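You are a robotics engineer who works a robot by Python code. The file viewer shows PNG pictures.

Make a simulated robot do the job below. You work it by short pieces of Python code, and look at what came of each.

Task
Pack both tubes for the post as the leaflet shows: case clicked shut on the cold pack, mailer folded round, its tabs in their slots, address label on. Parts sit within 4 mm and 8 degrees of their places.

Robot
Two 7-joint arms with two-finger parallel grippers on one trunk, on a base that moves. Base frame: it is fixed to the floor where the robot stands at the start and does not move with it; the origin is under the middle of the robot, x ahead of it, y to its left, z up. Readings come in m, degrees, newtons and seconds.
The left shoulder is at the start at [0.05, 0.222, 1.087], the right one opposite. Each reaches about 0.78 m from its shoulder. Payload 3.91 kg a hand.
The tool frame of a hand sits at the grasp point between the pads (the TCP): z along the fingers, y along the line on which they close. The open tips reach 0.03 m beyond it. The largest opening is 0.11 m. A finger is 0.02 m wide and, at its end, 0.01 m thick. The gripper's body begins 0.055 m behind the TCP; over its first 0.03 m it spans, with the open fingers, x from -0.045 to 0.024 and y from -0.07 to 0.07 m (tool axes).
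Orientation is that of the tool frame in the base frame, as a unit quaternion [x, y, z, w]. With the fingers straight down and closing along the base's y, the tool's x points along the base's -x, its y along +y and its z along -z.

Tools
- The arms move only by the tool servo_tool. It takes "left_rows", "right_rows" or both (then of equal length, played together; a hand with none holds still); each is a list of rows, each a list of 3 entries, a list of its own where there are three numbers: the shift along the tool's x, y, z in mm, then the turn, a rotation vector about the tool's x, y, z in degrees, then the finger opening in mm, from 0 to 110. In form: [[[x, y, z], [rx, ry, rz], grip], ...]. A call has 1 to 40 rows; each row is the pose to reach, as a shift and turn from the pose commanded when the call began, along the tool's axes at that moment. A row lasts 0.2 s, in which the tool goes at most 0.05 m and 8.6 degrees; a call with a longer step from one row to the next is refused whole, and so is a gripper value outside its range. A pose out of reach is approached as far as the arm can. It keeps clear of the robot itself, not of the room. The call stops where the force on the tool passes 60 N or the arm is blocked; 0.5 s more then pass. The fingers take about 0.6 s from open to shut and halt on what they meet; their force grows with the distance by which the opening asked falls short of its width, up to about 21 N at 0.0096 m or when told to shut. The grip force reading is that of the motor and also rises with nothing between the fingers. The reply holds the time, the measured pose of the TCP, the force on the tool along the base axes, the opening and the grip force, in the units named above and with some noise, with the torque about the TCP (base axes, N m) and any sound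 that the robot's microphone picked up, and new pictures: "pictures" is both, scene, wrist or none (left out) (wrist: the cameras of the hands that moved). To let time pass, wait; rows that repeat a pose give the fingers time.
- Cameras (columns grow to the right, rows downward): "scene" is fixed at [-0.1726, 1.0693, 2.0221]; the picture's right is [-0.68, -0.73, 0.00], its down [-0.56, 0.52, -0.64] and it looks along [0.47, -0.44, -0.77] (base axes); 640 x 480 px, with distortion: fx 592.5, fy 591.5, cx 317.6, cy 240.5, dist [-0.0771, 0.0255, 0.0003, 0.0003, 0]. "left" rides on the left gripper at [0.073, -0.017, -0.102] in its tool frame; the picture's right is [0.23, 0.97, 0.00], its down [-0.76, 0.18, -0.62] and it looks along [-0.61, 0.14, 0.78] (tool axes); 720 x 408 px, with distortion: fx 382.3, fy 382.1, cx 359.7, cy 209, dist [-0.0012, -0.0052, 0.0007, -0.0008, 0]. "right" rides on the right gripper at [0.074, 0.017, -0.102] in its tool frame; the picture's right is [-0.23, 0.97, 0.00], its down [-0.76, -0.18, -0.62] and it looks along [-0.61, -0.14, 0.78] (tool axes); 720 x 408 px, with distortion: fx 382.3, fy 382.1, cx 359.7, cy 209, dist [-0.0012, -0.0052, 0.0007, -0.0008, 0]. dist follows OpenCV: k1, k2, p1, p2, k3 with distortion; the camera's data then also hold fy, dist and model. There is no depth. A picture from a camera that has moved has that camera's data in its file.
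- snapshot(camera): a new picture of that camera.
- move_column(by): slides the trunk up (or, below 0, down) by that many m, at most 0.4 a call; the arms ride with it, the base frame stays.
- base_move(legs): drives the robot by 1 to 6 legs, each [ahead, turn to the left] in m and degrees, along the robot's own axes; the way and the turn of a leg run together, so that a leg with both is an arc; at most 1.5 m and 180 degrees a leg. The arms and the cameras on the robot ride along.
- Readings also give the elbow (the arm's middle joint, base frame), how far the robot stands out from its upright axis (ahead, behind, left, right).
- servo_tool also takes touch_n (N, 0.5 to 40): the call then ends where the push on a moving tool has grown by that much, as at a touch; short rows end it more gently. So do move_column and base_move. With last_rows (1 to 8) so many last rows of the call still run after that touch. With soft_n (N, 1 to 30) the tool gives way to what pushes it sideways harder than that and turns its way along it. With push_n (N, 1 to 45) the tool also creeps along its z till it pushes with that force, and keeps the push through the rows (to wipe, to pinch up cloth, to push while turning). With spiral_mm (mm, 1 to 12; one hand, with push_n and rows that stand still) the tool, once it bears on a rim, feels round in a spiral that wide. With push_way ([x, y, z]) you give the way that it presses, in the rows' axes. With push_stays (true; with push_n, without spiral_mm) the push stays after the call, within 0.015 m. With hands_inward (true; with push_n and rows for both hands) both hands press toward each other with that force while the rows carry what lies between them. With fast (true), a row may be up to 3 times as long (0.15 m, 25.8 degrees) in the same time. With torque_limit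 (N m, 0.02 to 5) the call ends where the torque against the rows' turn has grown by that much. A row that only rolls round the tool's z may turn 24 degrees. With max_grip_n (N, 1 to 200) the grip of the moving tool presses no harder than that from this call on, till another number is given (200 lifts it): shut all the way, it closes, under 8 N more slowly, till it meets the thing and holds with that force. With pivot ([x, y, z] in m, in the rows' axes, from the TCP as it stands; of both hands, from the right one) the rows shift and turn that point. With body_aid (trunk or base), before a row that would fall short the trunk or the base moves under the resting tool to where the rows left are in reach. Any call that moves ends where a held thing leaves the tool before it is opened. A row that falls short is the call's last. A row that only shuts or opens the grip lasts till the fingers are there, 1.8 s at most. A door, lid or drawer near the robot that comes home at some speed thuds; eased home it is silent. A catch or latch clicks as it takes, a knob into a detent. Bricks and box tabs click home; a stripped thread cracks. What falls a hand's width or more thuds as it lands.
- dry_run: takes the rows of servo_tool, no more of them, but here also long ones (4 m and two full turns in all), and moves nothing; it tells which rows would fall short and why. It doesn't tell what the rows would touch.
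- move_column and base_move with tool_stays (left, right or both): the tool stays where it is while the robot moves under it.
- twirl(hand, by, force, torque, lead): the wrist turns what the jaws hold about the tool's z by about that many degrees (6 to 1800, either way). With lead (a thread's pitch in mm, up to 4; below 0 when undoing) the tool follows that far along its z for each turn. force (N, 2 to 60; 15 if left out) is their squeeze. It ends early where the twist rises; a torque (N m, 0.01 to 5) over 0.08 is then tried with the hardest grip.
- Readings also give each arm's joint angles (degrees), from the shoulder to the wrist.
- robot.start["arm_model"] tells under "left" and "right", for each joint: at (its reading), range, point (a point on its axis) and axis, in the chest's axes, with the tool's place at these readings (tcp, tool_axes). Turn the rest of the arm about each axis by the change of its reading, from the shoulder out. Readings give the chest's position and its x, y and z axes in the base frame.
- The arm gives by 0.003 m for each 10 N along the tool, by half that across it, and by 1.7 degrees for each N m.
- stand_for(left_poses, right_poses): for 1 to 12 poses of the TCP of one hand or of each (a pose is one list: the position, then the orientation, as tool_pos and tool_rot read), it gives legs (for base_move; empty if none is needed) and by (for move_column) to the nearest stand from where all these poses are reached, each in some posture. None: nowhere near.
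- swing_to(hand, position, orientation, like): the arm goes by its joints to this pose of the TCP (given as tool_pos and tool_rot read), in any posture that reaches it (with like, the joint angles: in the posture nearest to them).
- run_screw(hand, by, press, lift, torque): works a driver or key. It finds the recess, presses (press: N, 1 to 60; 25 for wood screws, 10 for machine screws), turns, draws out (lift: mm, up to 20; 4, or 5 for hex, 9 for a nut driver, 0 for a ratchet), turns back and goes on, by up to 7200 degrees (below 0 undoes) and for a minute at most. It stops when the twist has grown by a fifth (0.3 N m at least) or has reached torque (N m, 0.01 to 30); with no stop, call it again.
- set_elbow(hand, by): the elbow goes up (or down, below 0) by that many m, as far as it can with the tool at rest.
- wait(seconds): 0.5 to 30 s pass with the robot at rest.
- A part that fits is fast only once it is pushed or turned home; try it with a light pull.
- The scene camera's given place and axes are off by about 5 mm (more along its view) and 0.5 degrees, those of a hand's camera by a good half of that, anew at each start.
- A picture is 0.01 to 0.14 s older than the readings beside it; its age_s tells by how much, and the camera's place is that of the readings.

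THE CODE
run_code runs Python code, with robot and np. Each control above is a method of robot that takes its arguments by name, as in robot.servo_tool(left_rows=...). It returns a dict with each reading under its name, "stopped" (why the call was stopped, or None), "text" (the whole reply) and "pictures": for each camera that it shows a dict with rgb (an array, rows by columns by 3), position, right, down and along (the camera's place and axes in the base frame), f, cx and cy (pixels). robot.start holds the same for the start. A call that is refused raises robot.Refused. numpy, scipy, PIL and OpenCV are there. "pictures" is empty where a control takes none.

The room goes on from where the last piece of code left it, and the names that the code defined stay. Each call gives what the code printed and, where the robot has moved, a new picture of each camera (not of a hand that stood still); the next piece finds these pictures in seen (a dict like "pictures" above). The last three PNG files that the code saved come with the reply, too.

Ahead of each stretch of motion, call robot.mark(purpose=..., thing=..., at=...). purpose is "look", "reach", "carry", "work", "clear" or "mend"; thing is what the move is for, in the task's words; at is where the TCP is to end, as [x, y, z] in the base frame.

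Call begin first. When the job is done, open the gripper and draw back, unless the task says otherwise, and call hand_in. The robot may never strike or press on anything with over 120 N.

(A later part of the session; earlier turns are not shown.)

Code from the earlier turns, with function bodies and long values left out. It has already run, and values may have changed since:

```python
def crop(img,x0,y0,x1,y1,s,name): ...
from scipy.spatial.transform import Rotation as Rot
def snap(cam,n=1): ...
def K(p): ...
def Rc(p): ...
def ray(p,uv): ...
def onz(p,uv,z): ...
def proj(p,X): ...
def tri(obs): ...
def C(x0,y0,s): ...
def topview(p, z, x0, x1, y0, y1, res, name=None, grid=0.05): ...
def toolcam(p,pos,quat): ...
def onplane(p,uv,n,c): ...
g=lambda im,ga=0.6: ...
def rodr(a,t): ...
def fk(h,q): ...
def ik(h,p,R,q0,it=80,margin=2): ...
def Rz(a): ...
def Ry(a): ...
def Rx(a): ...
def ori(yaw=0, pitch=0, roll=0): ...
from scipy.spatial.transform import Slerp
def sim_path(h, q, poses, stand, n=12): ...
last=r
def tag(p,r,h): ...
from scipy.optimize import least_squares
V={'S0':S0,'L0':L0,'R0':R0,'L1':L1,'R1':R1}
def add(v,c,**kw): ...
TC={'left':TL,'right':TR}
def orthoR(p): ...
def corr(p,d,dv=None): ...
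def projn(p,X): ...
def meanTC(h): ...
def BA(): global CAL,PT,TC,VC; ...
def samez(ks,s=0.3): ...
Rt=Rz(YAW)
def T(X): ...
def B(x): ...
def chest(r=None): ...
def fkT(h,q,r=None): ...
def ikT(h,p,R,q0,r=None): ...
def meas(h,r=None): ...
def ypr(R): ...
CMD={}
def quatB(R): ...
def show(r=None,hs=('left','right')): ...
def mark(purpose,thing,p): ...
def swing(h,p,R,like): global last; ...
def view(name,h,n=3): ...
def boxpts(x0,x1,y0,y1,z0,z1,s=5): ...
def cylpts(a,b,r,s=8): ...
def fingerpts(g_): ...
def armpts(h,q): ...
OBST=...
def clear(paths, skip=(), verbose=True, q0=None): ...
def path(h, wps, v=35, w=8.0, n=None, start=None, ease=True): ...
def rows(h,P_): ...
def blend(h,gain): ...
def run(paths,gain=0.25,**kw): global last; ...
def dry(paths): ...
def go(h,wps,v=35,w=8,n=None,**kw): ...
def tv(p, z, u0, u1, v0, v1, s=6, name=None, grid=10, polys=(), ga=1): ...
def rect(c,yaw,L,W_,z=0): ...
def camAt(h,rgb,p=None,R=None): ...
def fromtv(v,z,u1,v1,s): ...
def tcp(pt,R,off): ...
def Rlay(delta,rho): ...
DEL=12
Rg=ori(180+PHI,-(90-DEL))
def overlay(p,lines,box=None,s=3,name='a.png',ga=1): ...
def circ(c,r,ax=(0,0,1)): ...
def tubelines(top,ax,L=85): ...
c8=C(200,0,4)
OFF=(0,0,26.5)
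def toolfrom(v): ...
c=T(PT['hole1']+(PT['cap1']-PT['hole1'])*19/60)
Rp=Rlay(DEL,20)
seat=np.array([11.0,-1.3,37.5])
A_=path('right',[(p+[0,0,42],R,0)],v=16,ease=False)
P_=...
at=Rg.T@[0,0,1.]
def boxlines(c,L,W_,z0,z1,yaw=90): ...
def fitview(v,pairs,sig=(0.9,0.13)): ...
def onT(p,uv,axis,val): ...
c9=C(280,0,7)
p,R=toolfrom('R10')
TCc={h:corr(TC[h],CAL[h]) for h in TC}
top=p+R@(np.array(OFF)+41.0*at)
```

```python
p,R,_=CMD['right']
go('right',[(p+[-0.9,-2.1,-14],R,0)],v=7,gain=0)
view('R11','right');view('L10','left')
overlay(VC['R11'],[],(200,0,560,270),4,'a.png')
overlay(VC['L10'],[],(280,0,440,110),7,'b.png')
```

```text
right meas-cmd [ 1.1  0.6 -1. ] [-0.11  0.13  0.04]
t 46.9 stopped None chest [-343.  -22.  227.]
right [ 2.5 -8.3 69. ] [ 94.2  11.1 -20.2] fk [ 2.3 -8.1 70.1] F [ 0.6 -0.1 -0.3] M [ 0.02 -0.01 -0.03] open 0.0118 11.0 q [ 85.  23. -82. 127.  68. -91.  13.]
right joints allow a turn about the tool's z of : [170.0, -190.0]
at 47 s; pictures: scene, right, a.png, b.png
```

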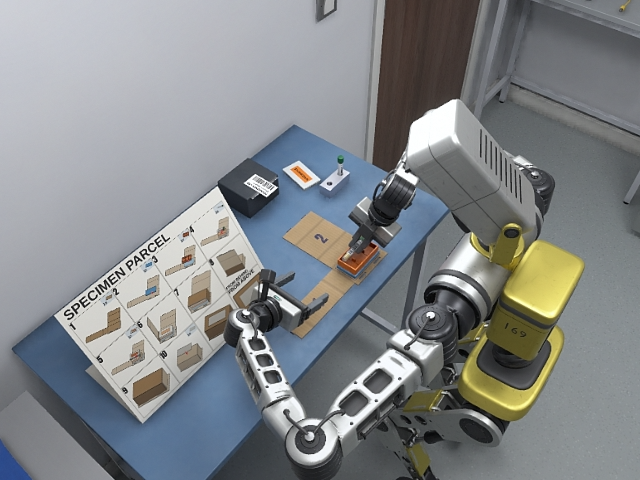

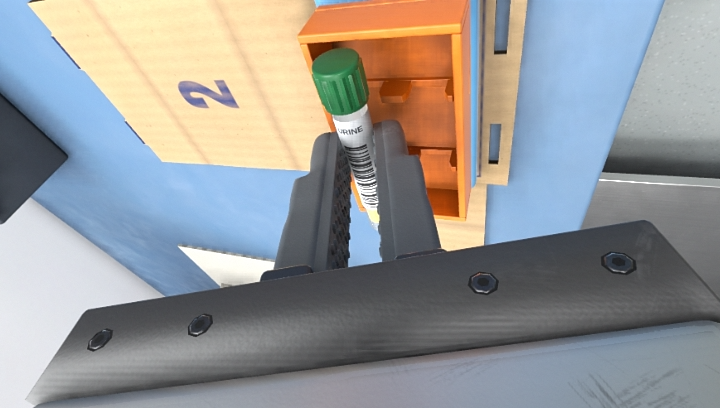

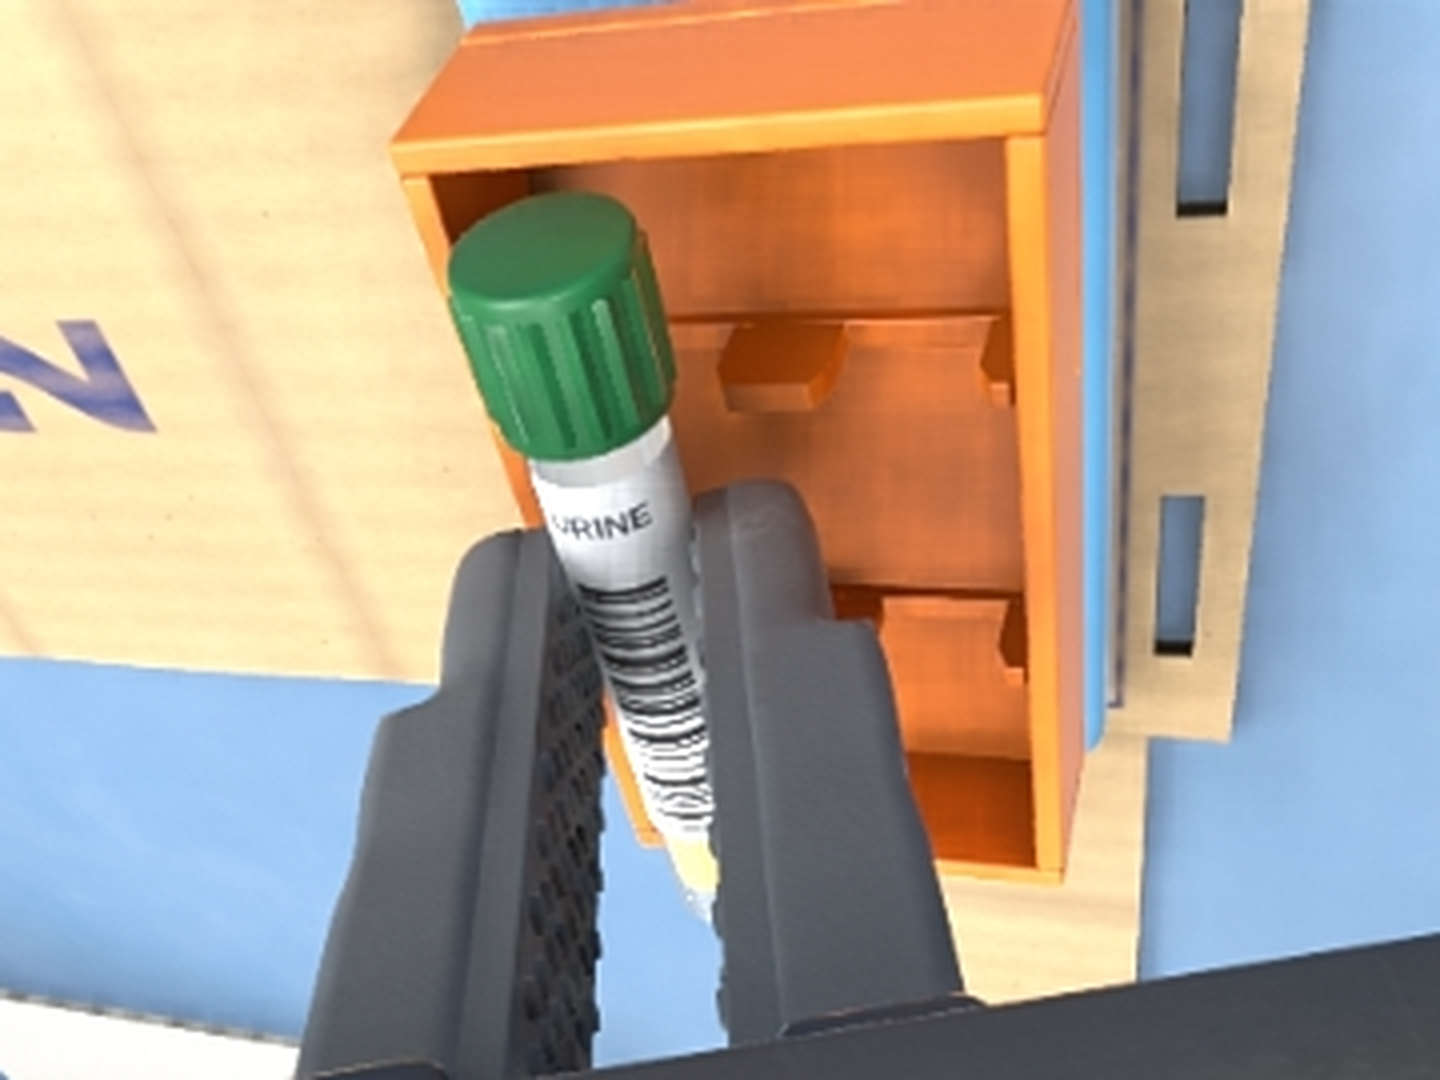

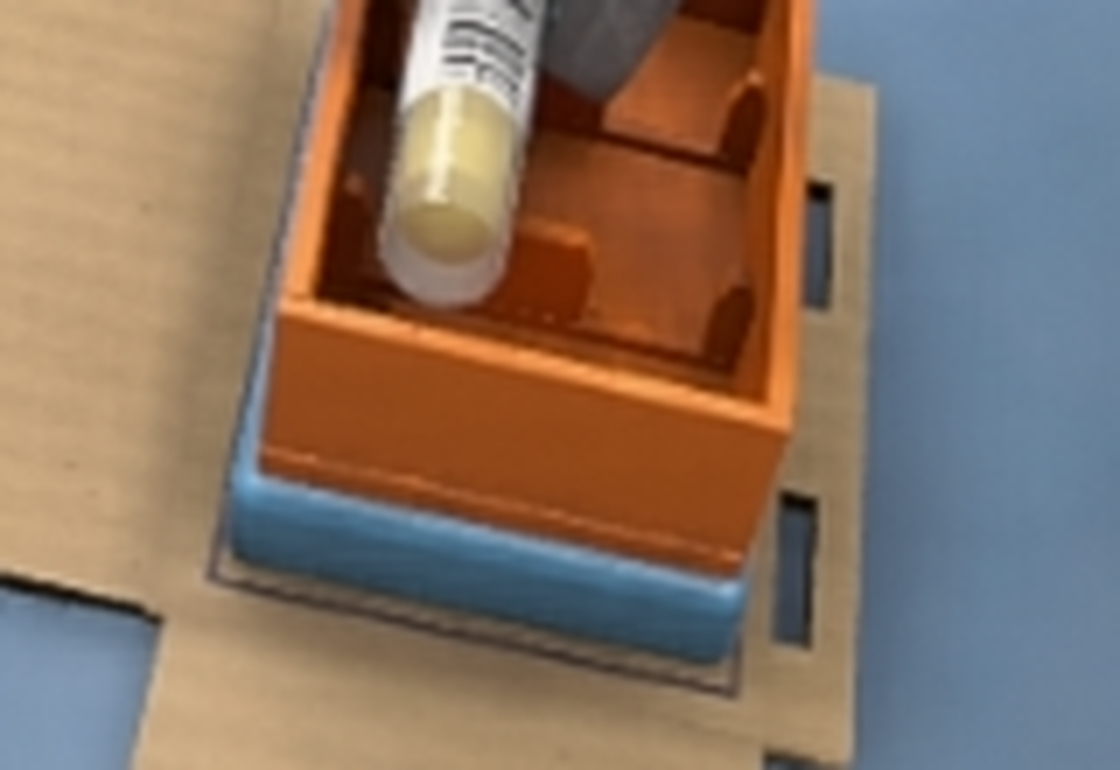

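```python
p,R,_=CMD['right']
P_=path('right',[(p+[0,-0.5,-7.5],R,0)],v=2.5)
run({'right':P_},gain=0,touch_n=2.5)
view('R12','right');view('L11','left')
overlay(VC['R12'],[],(200,0,560,270),3,'a.png')
overlay(VC['L11'],[],(280,0,440,110),7,'b.png')
```

```text
right meas-cmd [ 1.3  0.5 -0. ] [-0.11  0.13  0.04]
t 48.3 stopped None chest [-343.  -22.  227.]
right [ 2.8 -8.8 62.5] [ 94.2  11.1 -20.2] fk [ 2.6 -8.6 62.8] F [ 0.4  0.  -0.6] M [-0.01  0.01 -0.01] open 0.0118 11.9 q [ 84.  23. -83. 127.  67. -90.  13.]
right joints allow a turn about the tool's z of : [170.0, -190.0]
at 48 s; pictures: scene, right, a.png, b.png
```

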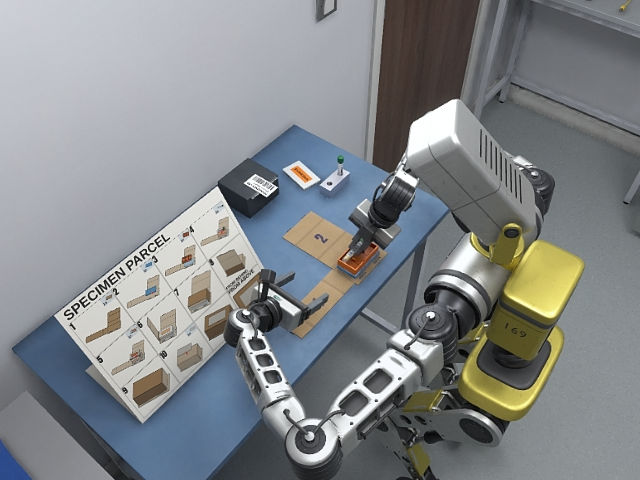

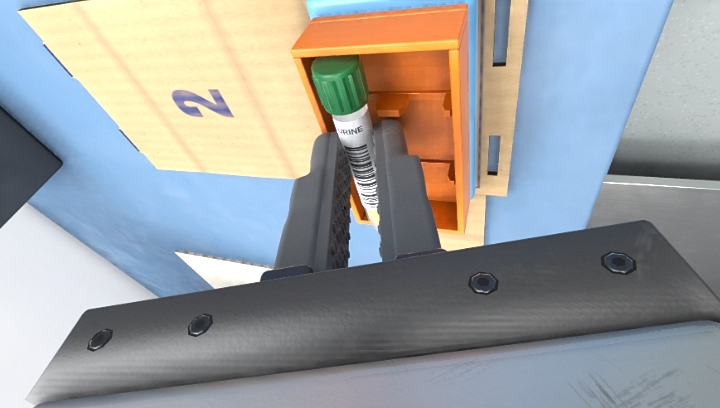

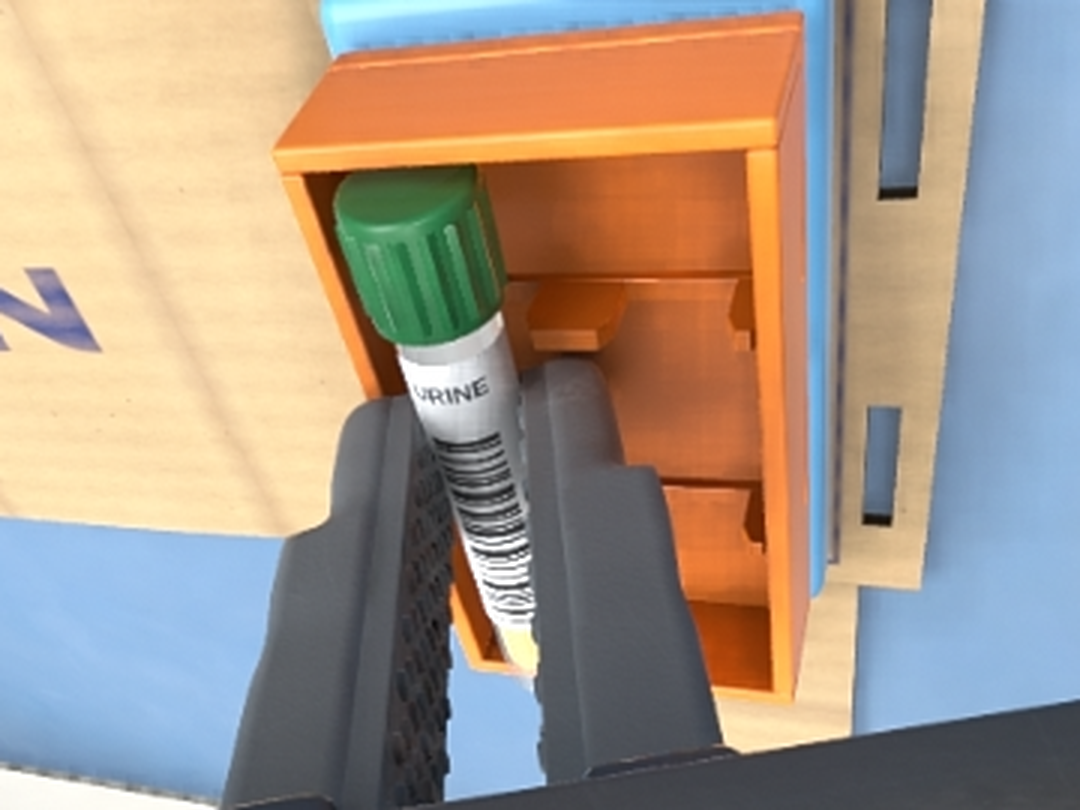

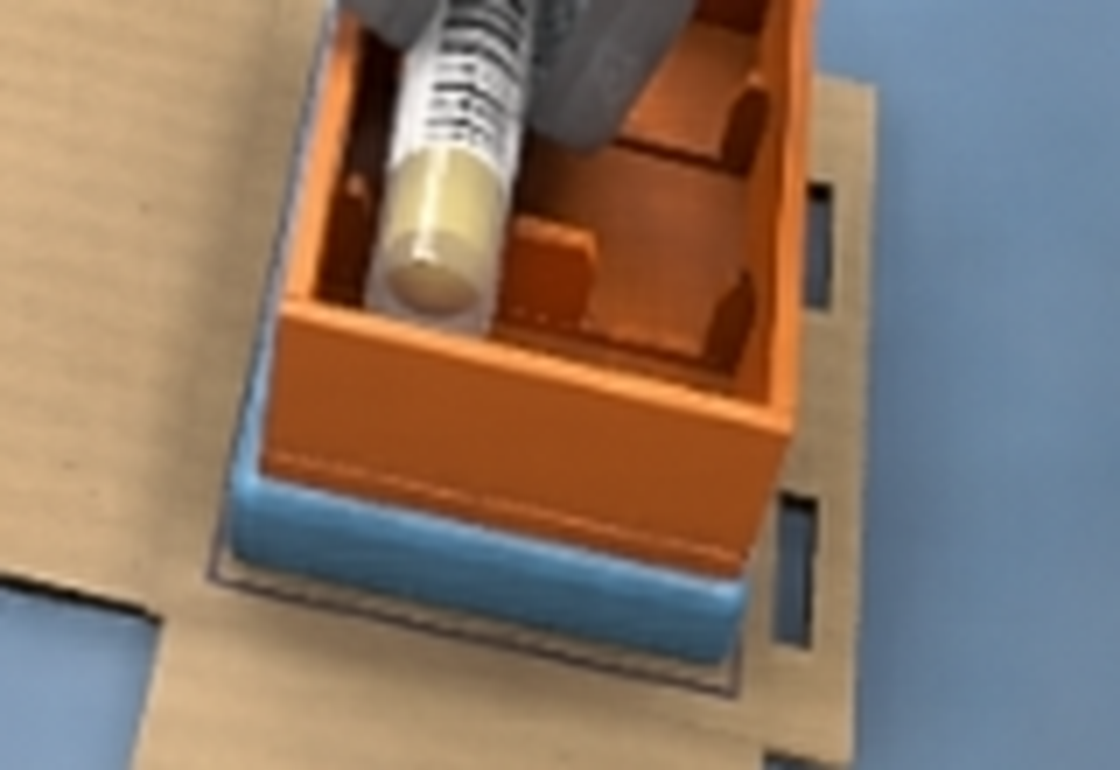

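```python
p,R,_=CMD['right']
mark('clear','first tube',p)
run({'right':[(p,R,20)]},gain=0)
view('R13','right');view('L12','left')
overlay(VC['R13'],tubelines((11.3,-43.3,26.3),(0,-1,0),88),(200,0,560,270),3,'a.png')
overlay(VC['L12'],tubelines((11.3,-43.3,26.3),(0,-1,0),88),(280,0,440,110),7,'b.png')
```

```text
right meas-cmd [ 1.3  0.5 -0. ] [-0.11  0.13  0.04]
t 48.9 stopped None chest [-343.  -22.  227.]
right [ 2.8 -8.8 62.5] [ 94.2  11.1 -20.2] fk [ 2.6 -8.6 62.8] F [0.3 0.7 0.4] M [ 0.03 -0.02 -0.01] open 0.0199 0.1 q [ 84.  23. -83. 127.  67. -90.  13.]
left_mean force : [0.09, 0.14, -0.21]
right_mean force : [-0.18, 0.11, -0.09]
right joints allow a turn about the tool's z of : [170.0, -190.0]
at 49 s; pictures: scene, right, a.png, b.png
```

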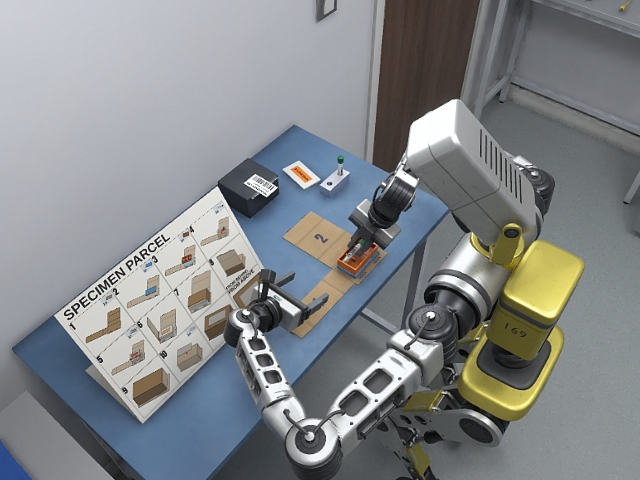

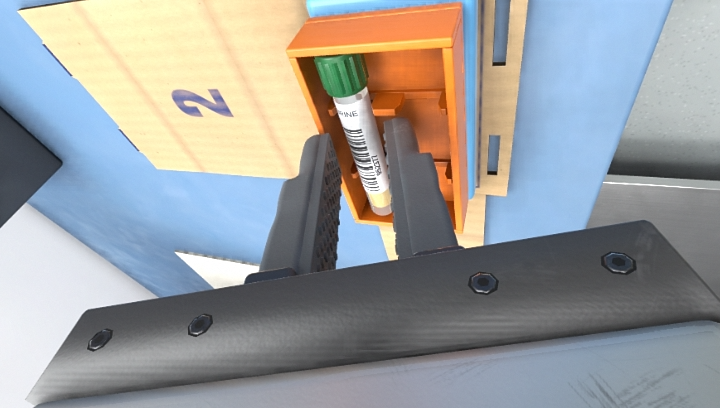

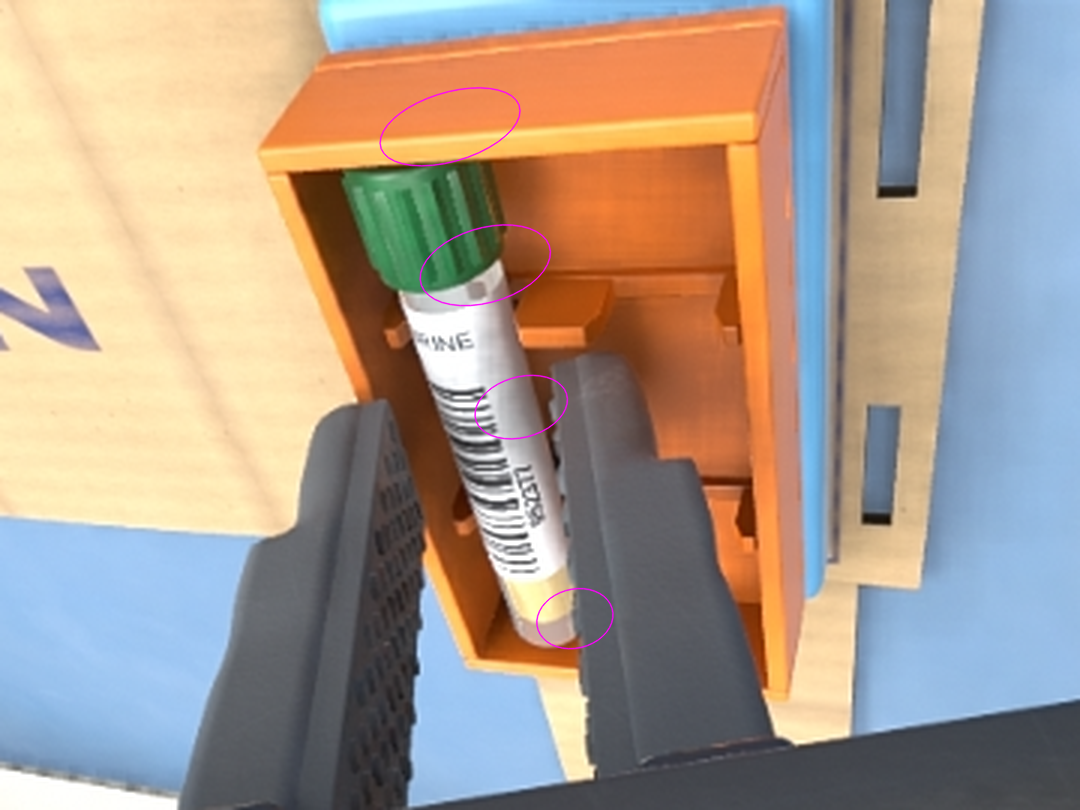

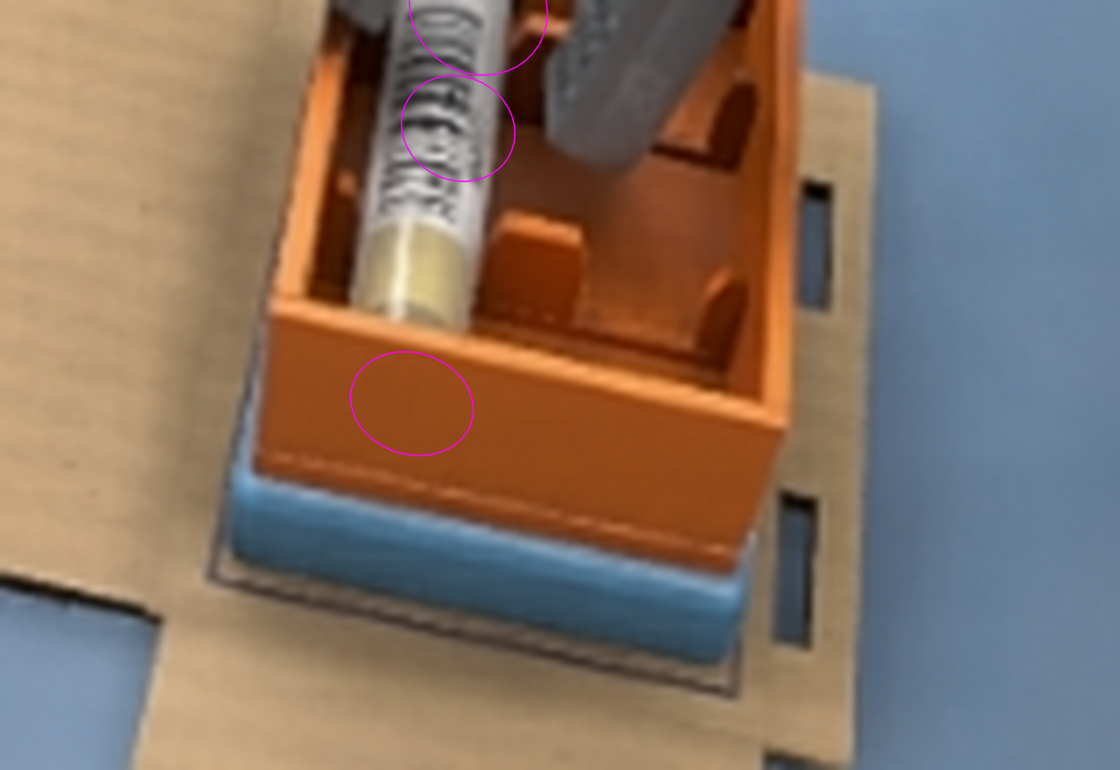

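```python
blend('right',0.9)
p,R,_=CMD['right']
mark('work','first tube',(10.5,0.3,62.5))
go('right',[(p+[0,1,14],Rlay(10,17),16),((10.5,0.3,74),ori(90),0)],v=12,w=6,gain=0.4)
P_=path('right',[((10.5,0.3,58),ori(90),0)],v=3)
run({'right':P_},touch_n=14,gain=0)
view('R14','right');view('L13','left')
overlay(VC['R14'],tubelines((12.5,-43.6,26.3),(0,-1,0),88),(200,0,560,270),3,'a.png')
overlay(VC['L13'],tubelines((12.5,-43.6,26.3),(0,-1,0),88),(280,0,440,110),7,'b.png')
```

```text
right meas-cmd [-1.8 -1.6 -0. ] [ 0.24 -0.1   0.03]
t 50.6 stopped None chest [-343.  -22.  227.]
right [ 8.7 -1.3 74. ] [90.   0.2 -0.1] fk [ 9.9  0.  74.4] F [ 0.2  0.1 -0.6] M [ 0.03 -0.03  0.03] open 0.0 5.8 q [  86.   14.  -79.  107.   89. -100.    4.]
right joints allow a turn about the tool's z of : [170.0, -170.0]
right meas-cmd [-0.2 -0.4  7.2] [ 0.14 -0.33  0.1 ]
t 52.6 stopped stopped in row 7 (right hand): the force on the tool changed by as much as was asked; the commanded pose now lies on the row's line, as far along as the tool got chest [-343.  -22.  227.]
right [10.3 -0.1 65.2] [90.1  0.1 -0.3] fk [11.   0.4 64.4] F [-0.3  0.1  1.2] M [-0.04 -0.02  0.  ] open 0.0 6.2 q [  86.   14.  -80.  107.   88. -100.    4.]
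right joints allow a turn about the tool's z of : [170.0, -170.0]
stopped in row 7 (right hand) : the force on the tool changed by as much as was asked; the commanded pose now lies on the row's line, as far along as the tool got
at 53 s; pictures: scene, right, a.png, b.png
```

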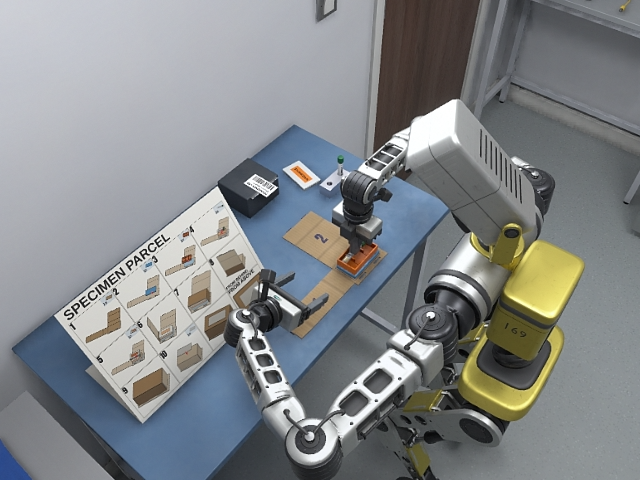

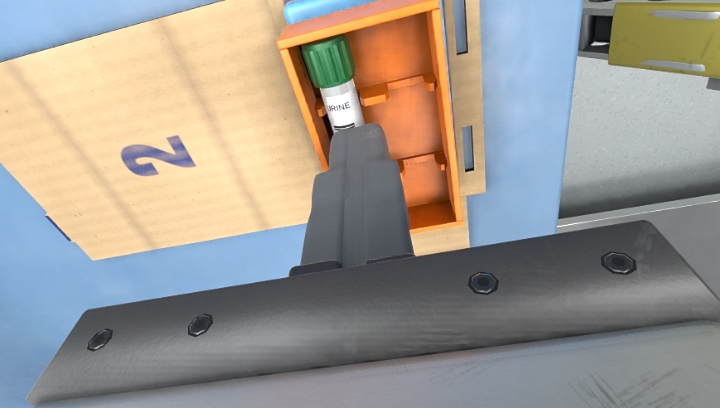

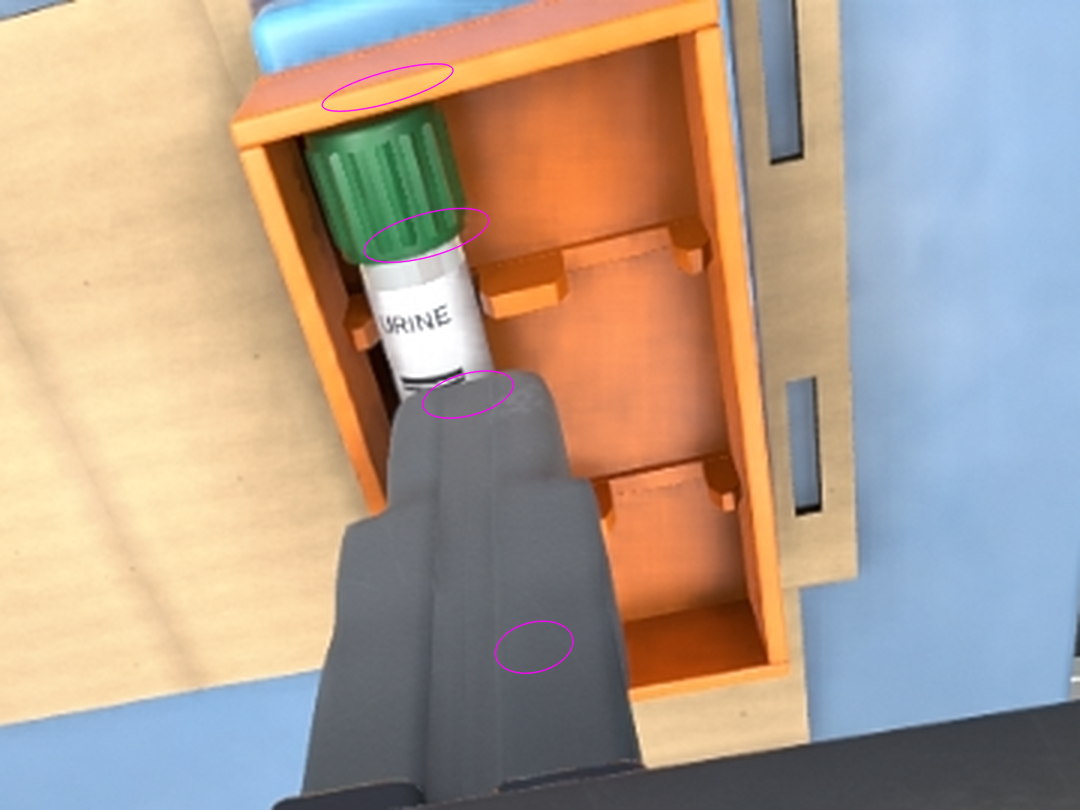

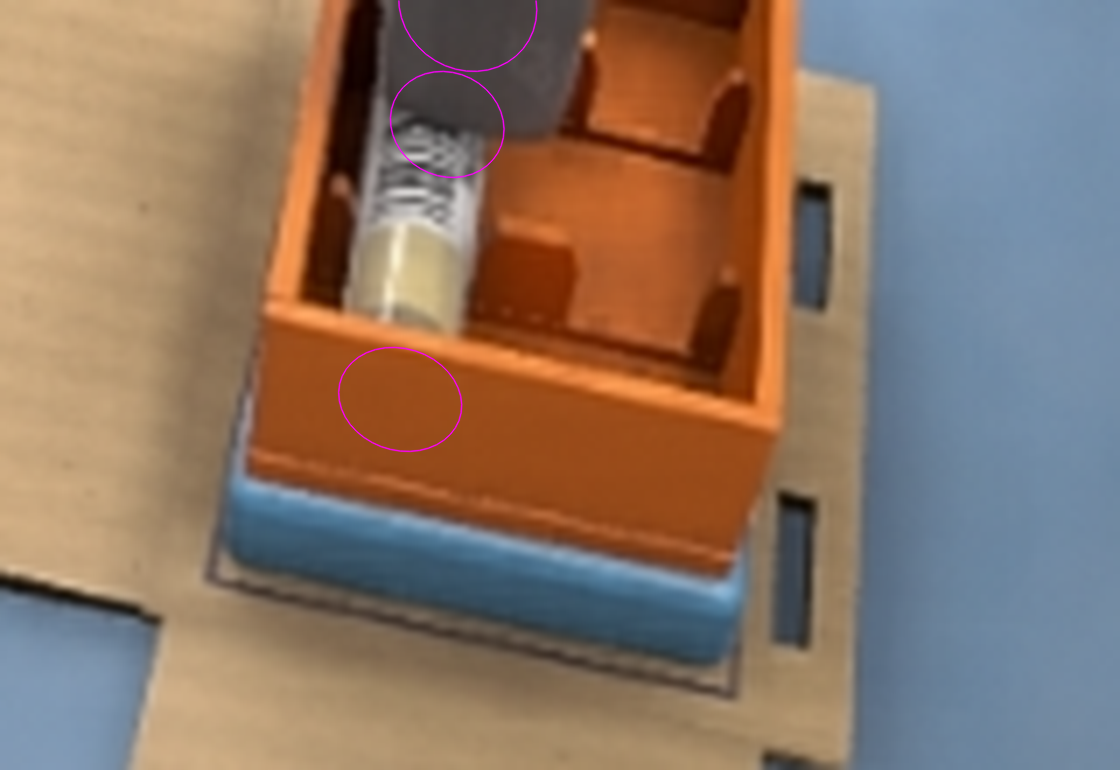

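```python
fitview('R14',[(T(PT['baseNL']),C(200,0,3)(858,578)),(T(PT['s3NL']),C(200,0,3)(821,513)),(T(PT['s2NL']),C(200,0,3)(803,158))])
c33=C(200,0,3)
print('inner',onT(VC['R14'],c33(263,146),2,37),onT(VC['R14'],c33(694,33),2,37),onT(VC['R14'],c33(768,663),2,37))
pg=tcp((203.2,-195.1,51),Rg,OFF)
mark('reach','second tube',pg)
p,R,_=CMD['right'];sl=Slerp([0,1],Rot.from_matrix([R,Rg]))
P_=path('right',[(p+[0,-1,25],R,8),((70,-110,125),sl(.55).as_matrix(),30),(pg-Rg[:,2]*30+[0,0,6],Rg,32),(pg-Rg[:,2]*12,Rg,32)])
clear({'right':P_});dry({'right':P_})
run({'right':P_},gain=0.5,max_grip_n=200)
go('right',[(pg,Rg,29)],v=8,gain=0.3)
view('R15','right')
overlay(VC['R15'],tubelines((204,-195.1,93.2),(0,0,1))+[circ((202.7,-195,33.4),8)],(200,0,560,220),4)
```

```text
R14 fit [-0.   -0.09 -1.18 -0.08 -0.03 -0.01] res [-0.4 -0.3  0.3 -0.5  0.1  0.5]
inner [ 26.18  -43.602  37.   ] [-22.057 -44.329  37.   ] [-23.263  45.299  37.   ]
{'r -ikerr': (-0.5, 14), 'r fing/table': (45.5, 18), 'r fing/rack': (14.0, 18), 'r fing/tube2': (9.1, 18), 'r body/table': (28.9, 18), 'r arm/table': (44.1, 18)} {'right': [100.0, 55.0, -132.0, 127.0, -17.0, -64.0, -62.0]}
every row is in reach
right meas-cmd [-2.8  1.2 -0.6] [-0.08  0.4  -0.25]
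t 56.8 stopped None chest [-343.  -21.  228.]
right [ 163.3 -200.4   58.4] [-170.2  -77.6    0. ] fk [ 165.  -200.1   58.4] F [-0.8  0.4  0.1] M [-0.01 -0.02  0.02] open 0.0319 0.0 q [  96.   57. -127.  128.  -17.  -64.  -66.]
right joints allow a turn about the tool's z of : [360.0, -120.0]
right meas-cmd [-2.5 -1.8 -1.2] [ 0.01  0.33 -0.16]
t 57.7 stopped None chest [-343.  -22.  228.]
right [ 175.2 -201.4   55.3] [-170.5  -77.7   -0.3] fk [ 177.2 -200.7   55.4] F [0.1 0.3 0.3] M [-0.01  0.01  0.01] open 0.0288 0.0 q [  94.   56. -125.  125.  -17.  -62.  -66.]
right joints allow a turn about the tool's z of : [360.0, -120.0]
at 58 s; pictures: scene, right, a.png
```

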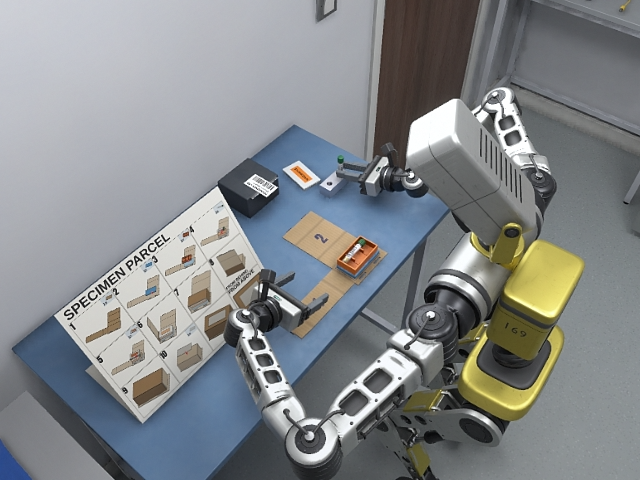

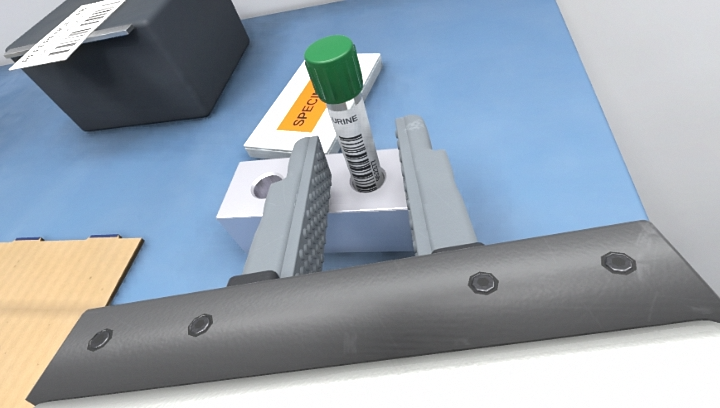

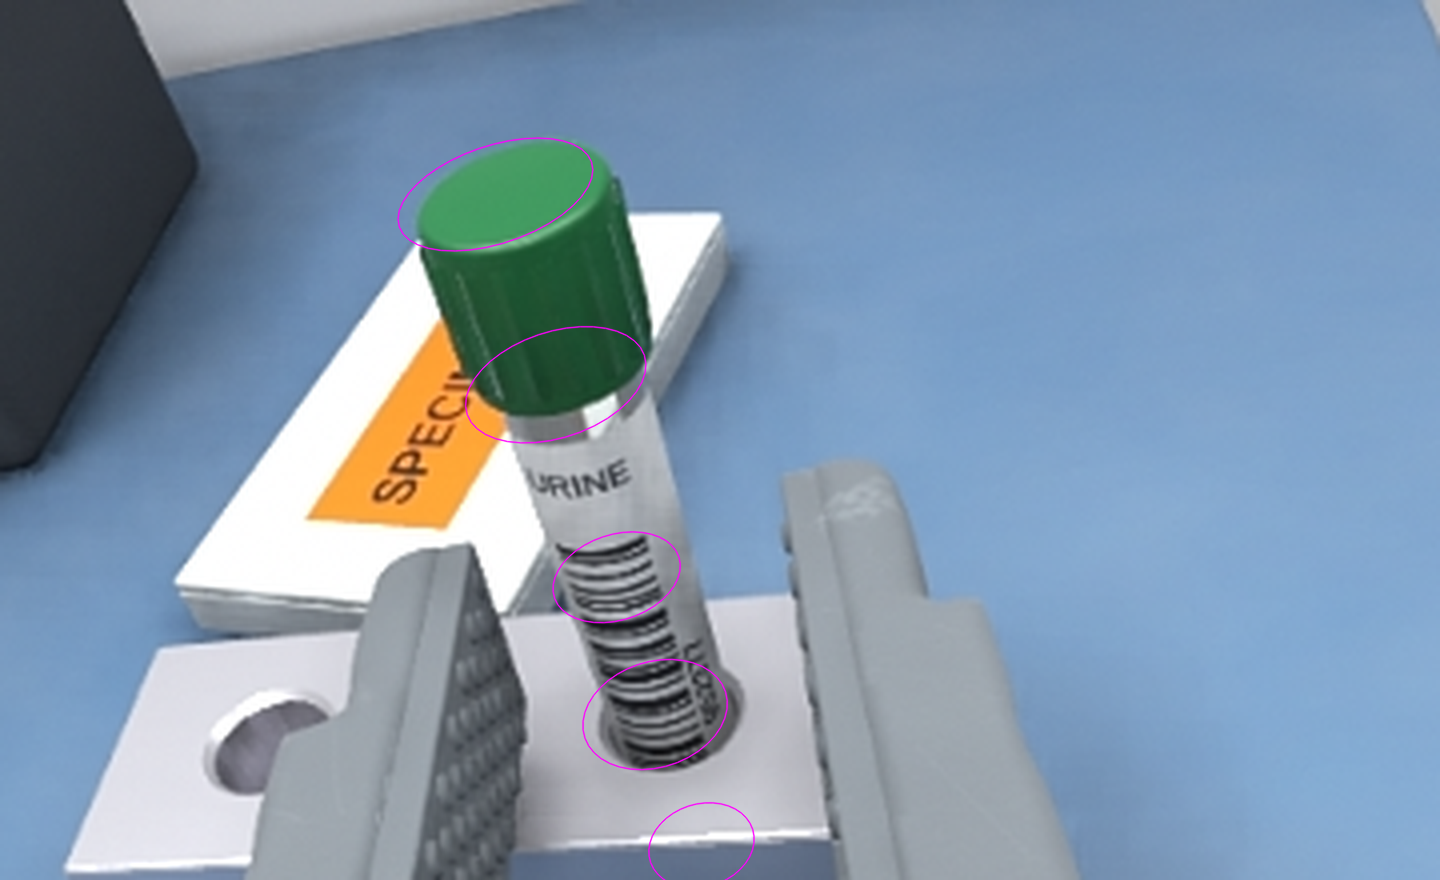

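```python
fitview('R15',[(T(PT[k]),c8(*uv)) for k,uv in dict(cap2=(515,196),hole2=(672,716),rackNL=(66,870),rackFL=(158,649),lidNL=(173,582),lidFR=(723,213)).items()])
p,R=toolfrom('R15');c=T(PT['hole2']+(PT['cap2']-PT['hole2'])*17/60);o2=R.T@(c-p);print(p,c,o2)
CMD['right']=[p,R,29]
p=p+R@[0,o2[1],o2[2]-26.5]
run({'right':[(p,R,29),(p,R,29),(p,R,0)]},max_grip_n=14,gain=0)
assert 0.009<last['right_opening']<0.015
zg=(p+R@OFF)[2];capd=93.2-zg;at=R.T@[0,0,1.];print('cap dist',capd)
Rp=Rz(0.8)@Rlay(DEL,-15);seat=np.array([-10.3,-43.1+capd,39.5])
mark('carry','second tube',tcp(seat,Rp,OFF))
A_=path('right',[(p+[0,0,42],R,0)],v=16,ease=False);Rm=Slerp([0,1],Rot.from_matrix([Rg,Rp]))(.3).as_matrix()
P_=A_+path('right',[(tcp((140,-140,112),Rm,OFF),Rm,0),(tcp(seat+[0,0,16],Rp,OFF),Rp,0)],start=A_[-1])
del OBST['tube2']
clear({'right':P_});dry({'right':P_})
print('tube low',[round(min((pp+RR@(np.array(OFF)+s*at))[2] for s in(-45,42))) for pp,RR,_ in P_])
run({'right':P_})
view('R16','right');view('L14','left')
overlay(VC['R16'],[],(200,0,560,270),4,'a.png')
overlay(VC['L14'],[],(280,0,440,110),7,'b.png')
```

```text
R15 fit [-0.27  1.37  0.56  0.07 -0.    0.04] res [ 0.2  0.  -0.5 -0.1  0.2  0.2 -0.8 -0.6  0.5  0.5  0.1 -0.1]
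[ 176.337 -200.682   55.699] [ 203.056 -194.998   50.344] [ 0.605 -1.062 27.81 ]
right meas-cmd [-0.6  0.8 -1.4] [-0.06 -0.03 -0.08]
t 59.1 stopped None chest [-343.  -22.  228.]
right [ 176.8 -198.6   54. ] [-170.6  -77.7   -0.2] fk [ 178.  -198.8   54.4] F [-0.9  0.9  0.2] M [-0.01  0.01 -0.01] open 0.012 12.1 q [  94.   56. -125.  124.  -17.  -62.  -66.]
left_mean force : [-0.24, -0.15, 0.05]
right_mean force : [0.29, 0.04, 0.02]
right joints allow a turn about the tool's z of : [360.0, -120.0]
cap dist 43.44653064608706
{'r -ikerr': (-0.1, 21), 'r fing/rack': (24.2, 0), 'r body/table': (39.6, 0)} {'right': [86.0, 22.0, -79.0, 106.0, 105.0, -89.0, -3.0]}
every row is in reach
tube low [19, 33, 47, 50, 57, 63, 68, 72, 73, 74, 74, 75, 75, 75, 75, 73, 71, 69, 65, 60, 57, 55]
right meas-cmd [-1.   0.3 -1.6] [-0.37 -0.45  0.26]
t 63.9 stopped None chest [-343.  -22.  228.]
right [-4.5 -4.8 78.9] [88.  11.2 14.8] fk [-2.7 -5.  79.4] F [ 0.5 -0.6 -0.1] M [ 0.    0.03 -0.01] open 0.012 12.0 q [ 88.  23. -82. 106. 106. -87.  -4.]
right joints allow a turn about the tool's z of : [210.0, -170.0]
at 64 s; pictures: scene, right, a.png, b.png
```

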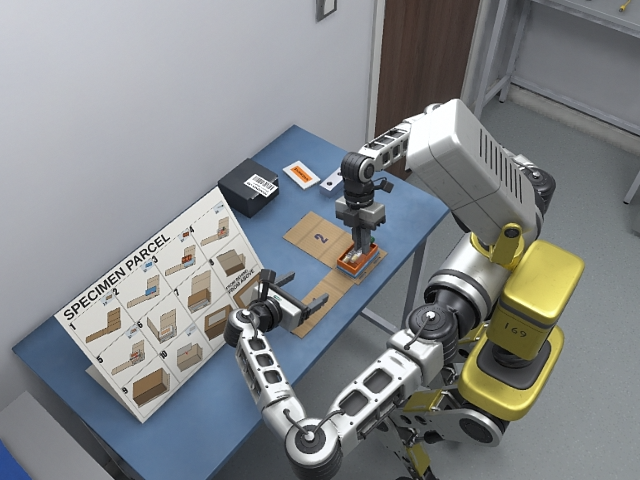

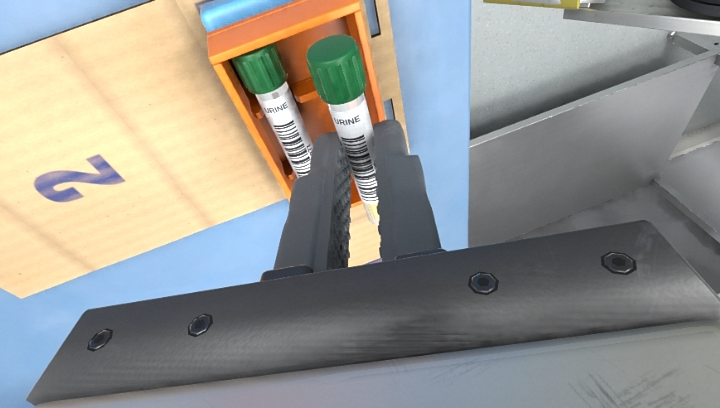

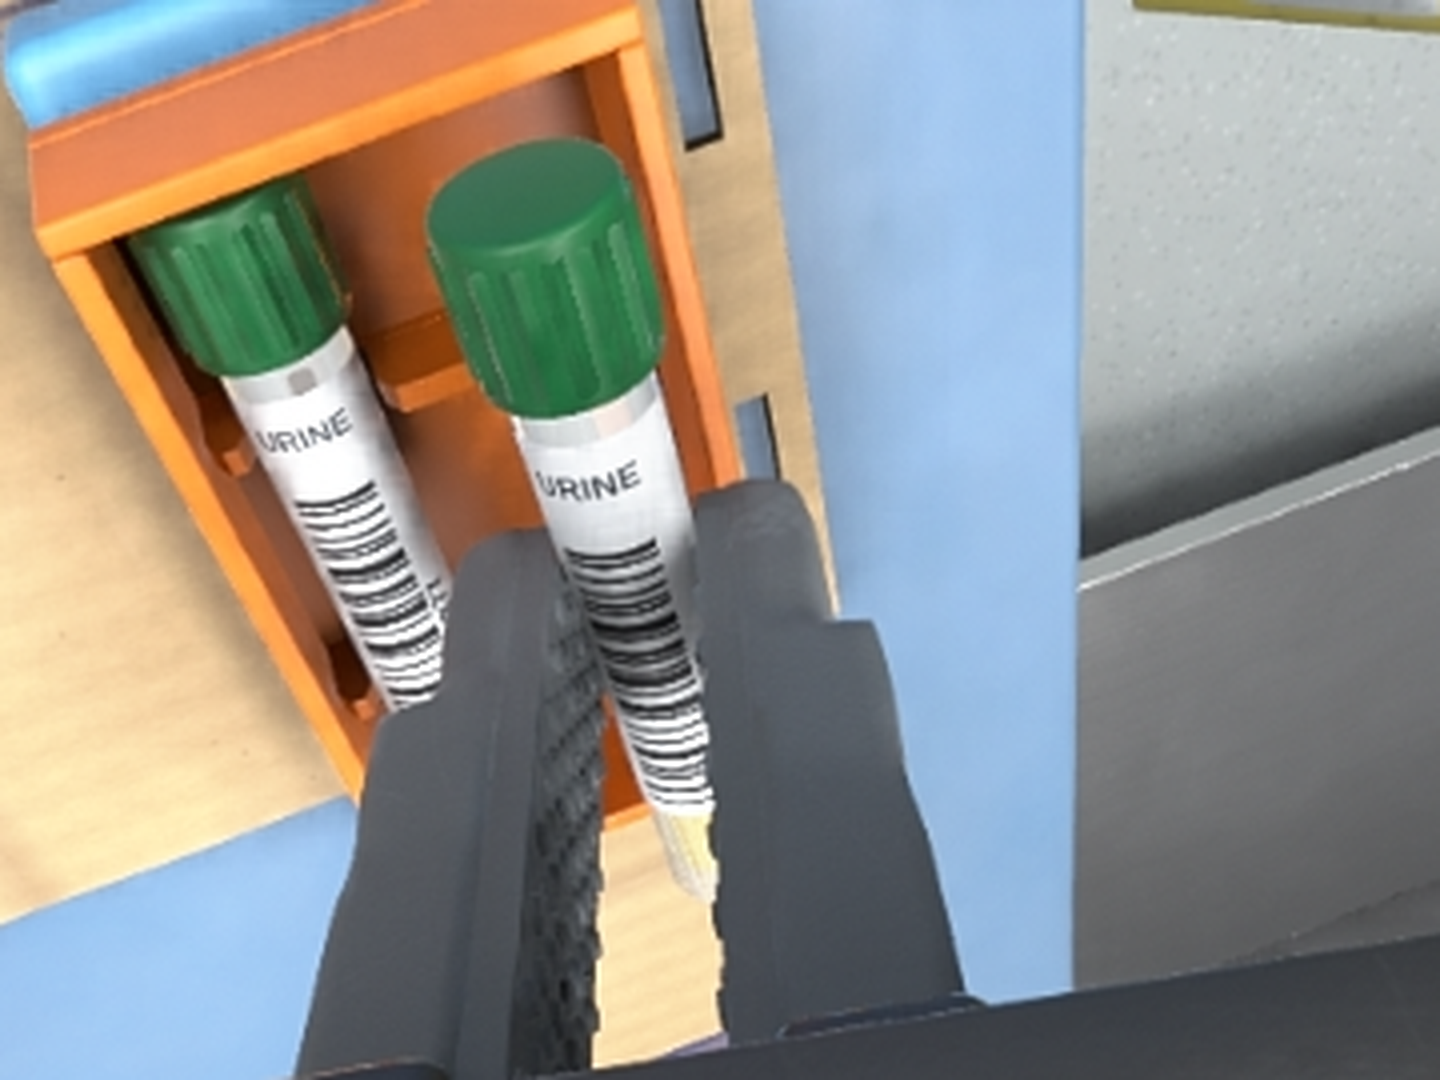

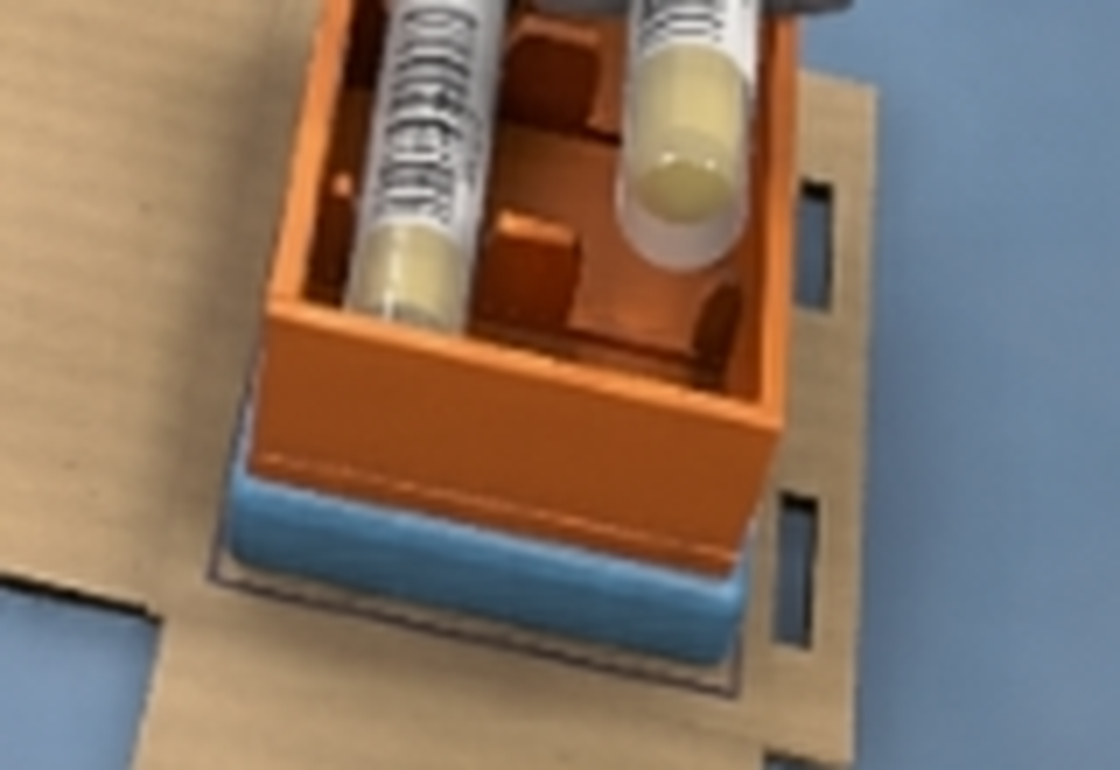

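```python
fitview('R16',[((26.18,-43.6,37),c8(83,252)),((-22.06,-44.33,37),c8(612,55)),(T(PT['s2NL']),c8(721,139))])
p,R=toolfrom('R16');top=p+R@(np.array(OFF)+capd*at);bot=p+R@(np.array(OFF)+(capd-88)*at)
t2=onT(VC['R16'],c8(525,195),2,top[2]);b2=onT(VC['L9'],c9(682,204),2,bot[2])
print(p,top,t2,bot,b2)
mid=(top+t2+bot+b2)/4;d=np.array([-10.4,0.55,40.0])-mid;print(d)
assert np.abs(d[:2]).max()<3
pc,R,_=CMD['right']
P_=path('right',[(pc+[d[0],d[1],-6],R,0),(pc+d,R,0)],v=3.5)
run({'right':P_},gain=0,touch_n=2.5)
view('R17','right');view('L15','left')
overlay(VC['R17'],[],(200,0,560,270),3,'a.png')
overlay(VC['L15'],[],(280,0,440,110),7,'b.png')
```

```text
R16 fit [-1.09 -0.77  0.15 -0.    0.08 -0.01] res [-0.1 -0.2  0.2 -0.2  0.1  0.4]
[-3.36  -5.309 80.216] [ -8.98  -43.498  55.57 ] [ -9.248 -44.298  55.57 ] [-11.105  44.472  54.639] [-10.811  42.372  54.639]
[ -0.364   0.788 -15.104]
right meas-cmd [ 1.2  0.5 -1.2] [-0.18 -0.28  0.35]
t 65.4 stopped None chest [-343.  -22.  228.]
right [-3.  -3.7 63.8] [88.2 11.3 14.9] fk [-3.4 -3.8 63.8] F [ 0.4 -0.7  1. ] M [-0.04  0.06  0.01] open 0.012 11.6 q [ 87.  22. -83. 106. 104. -86.  -4.]
right joints allow a turn about the tool's z of : [210.0, -170.0]
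at 65 s; pictures: scene, right, a.png, b.png
```

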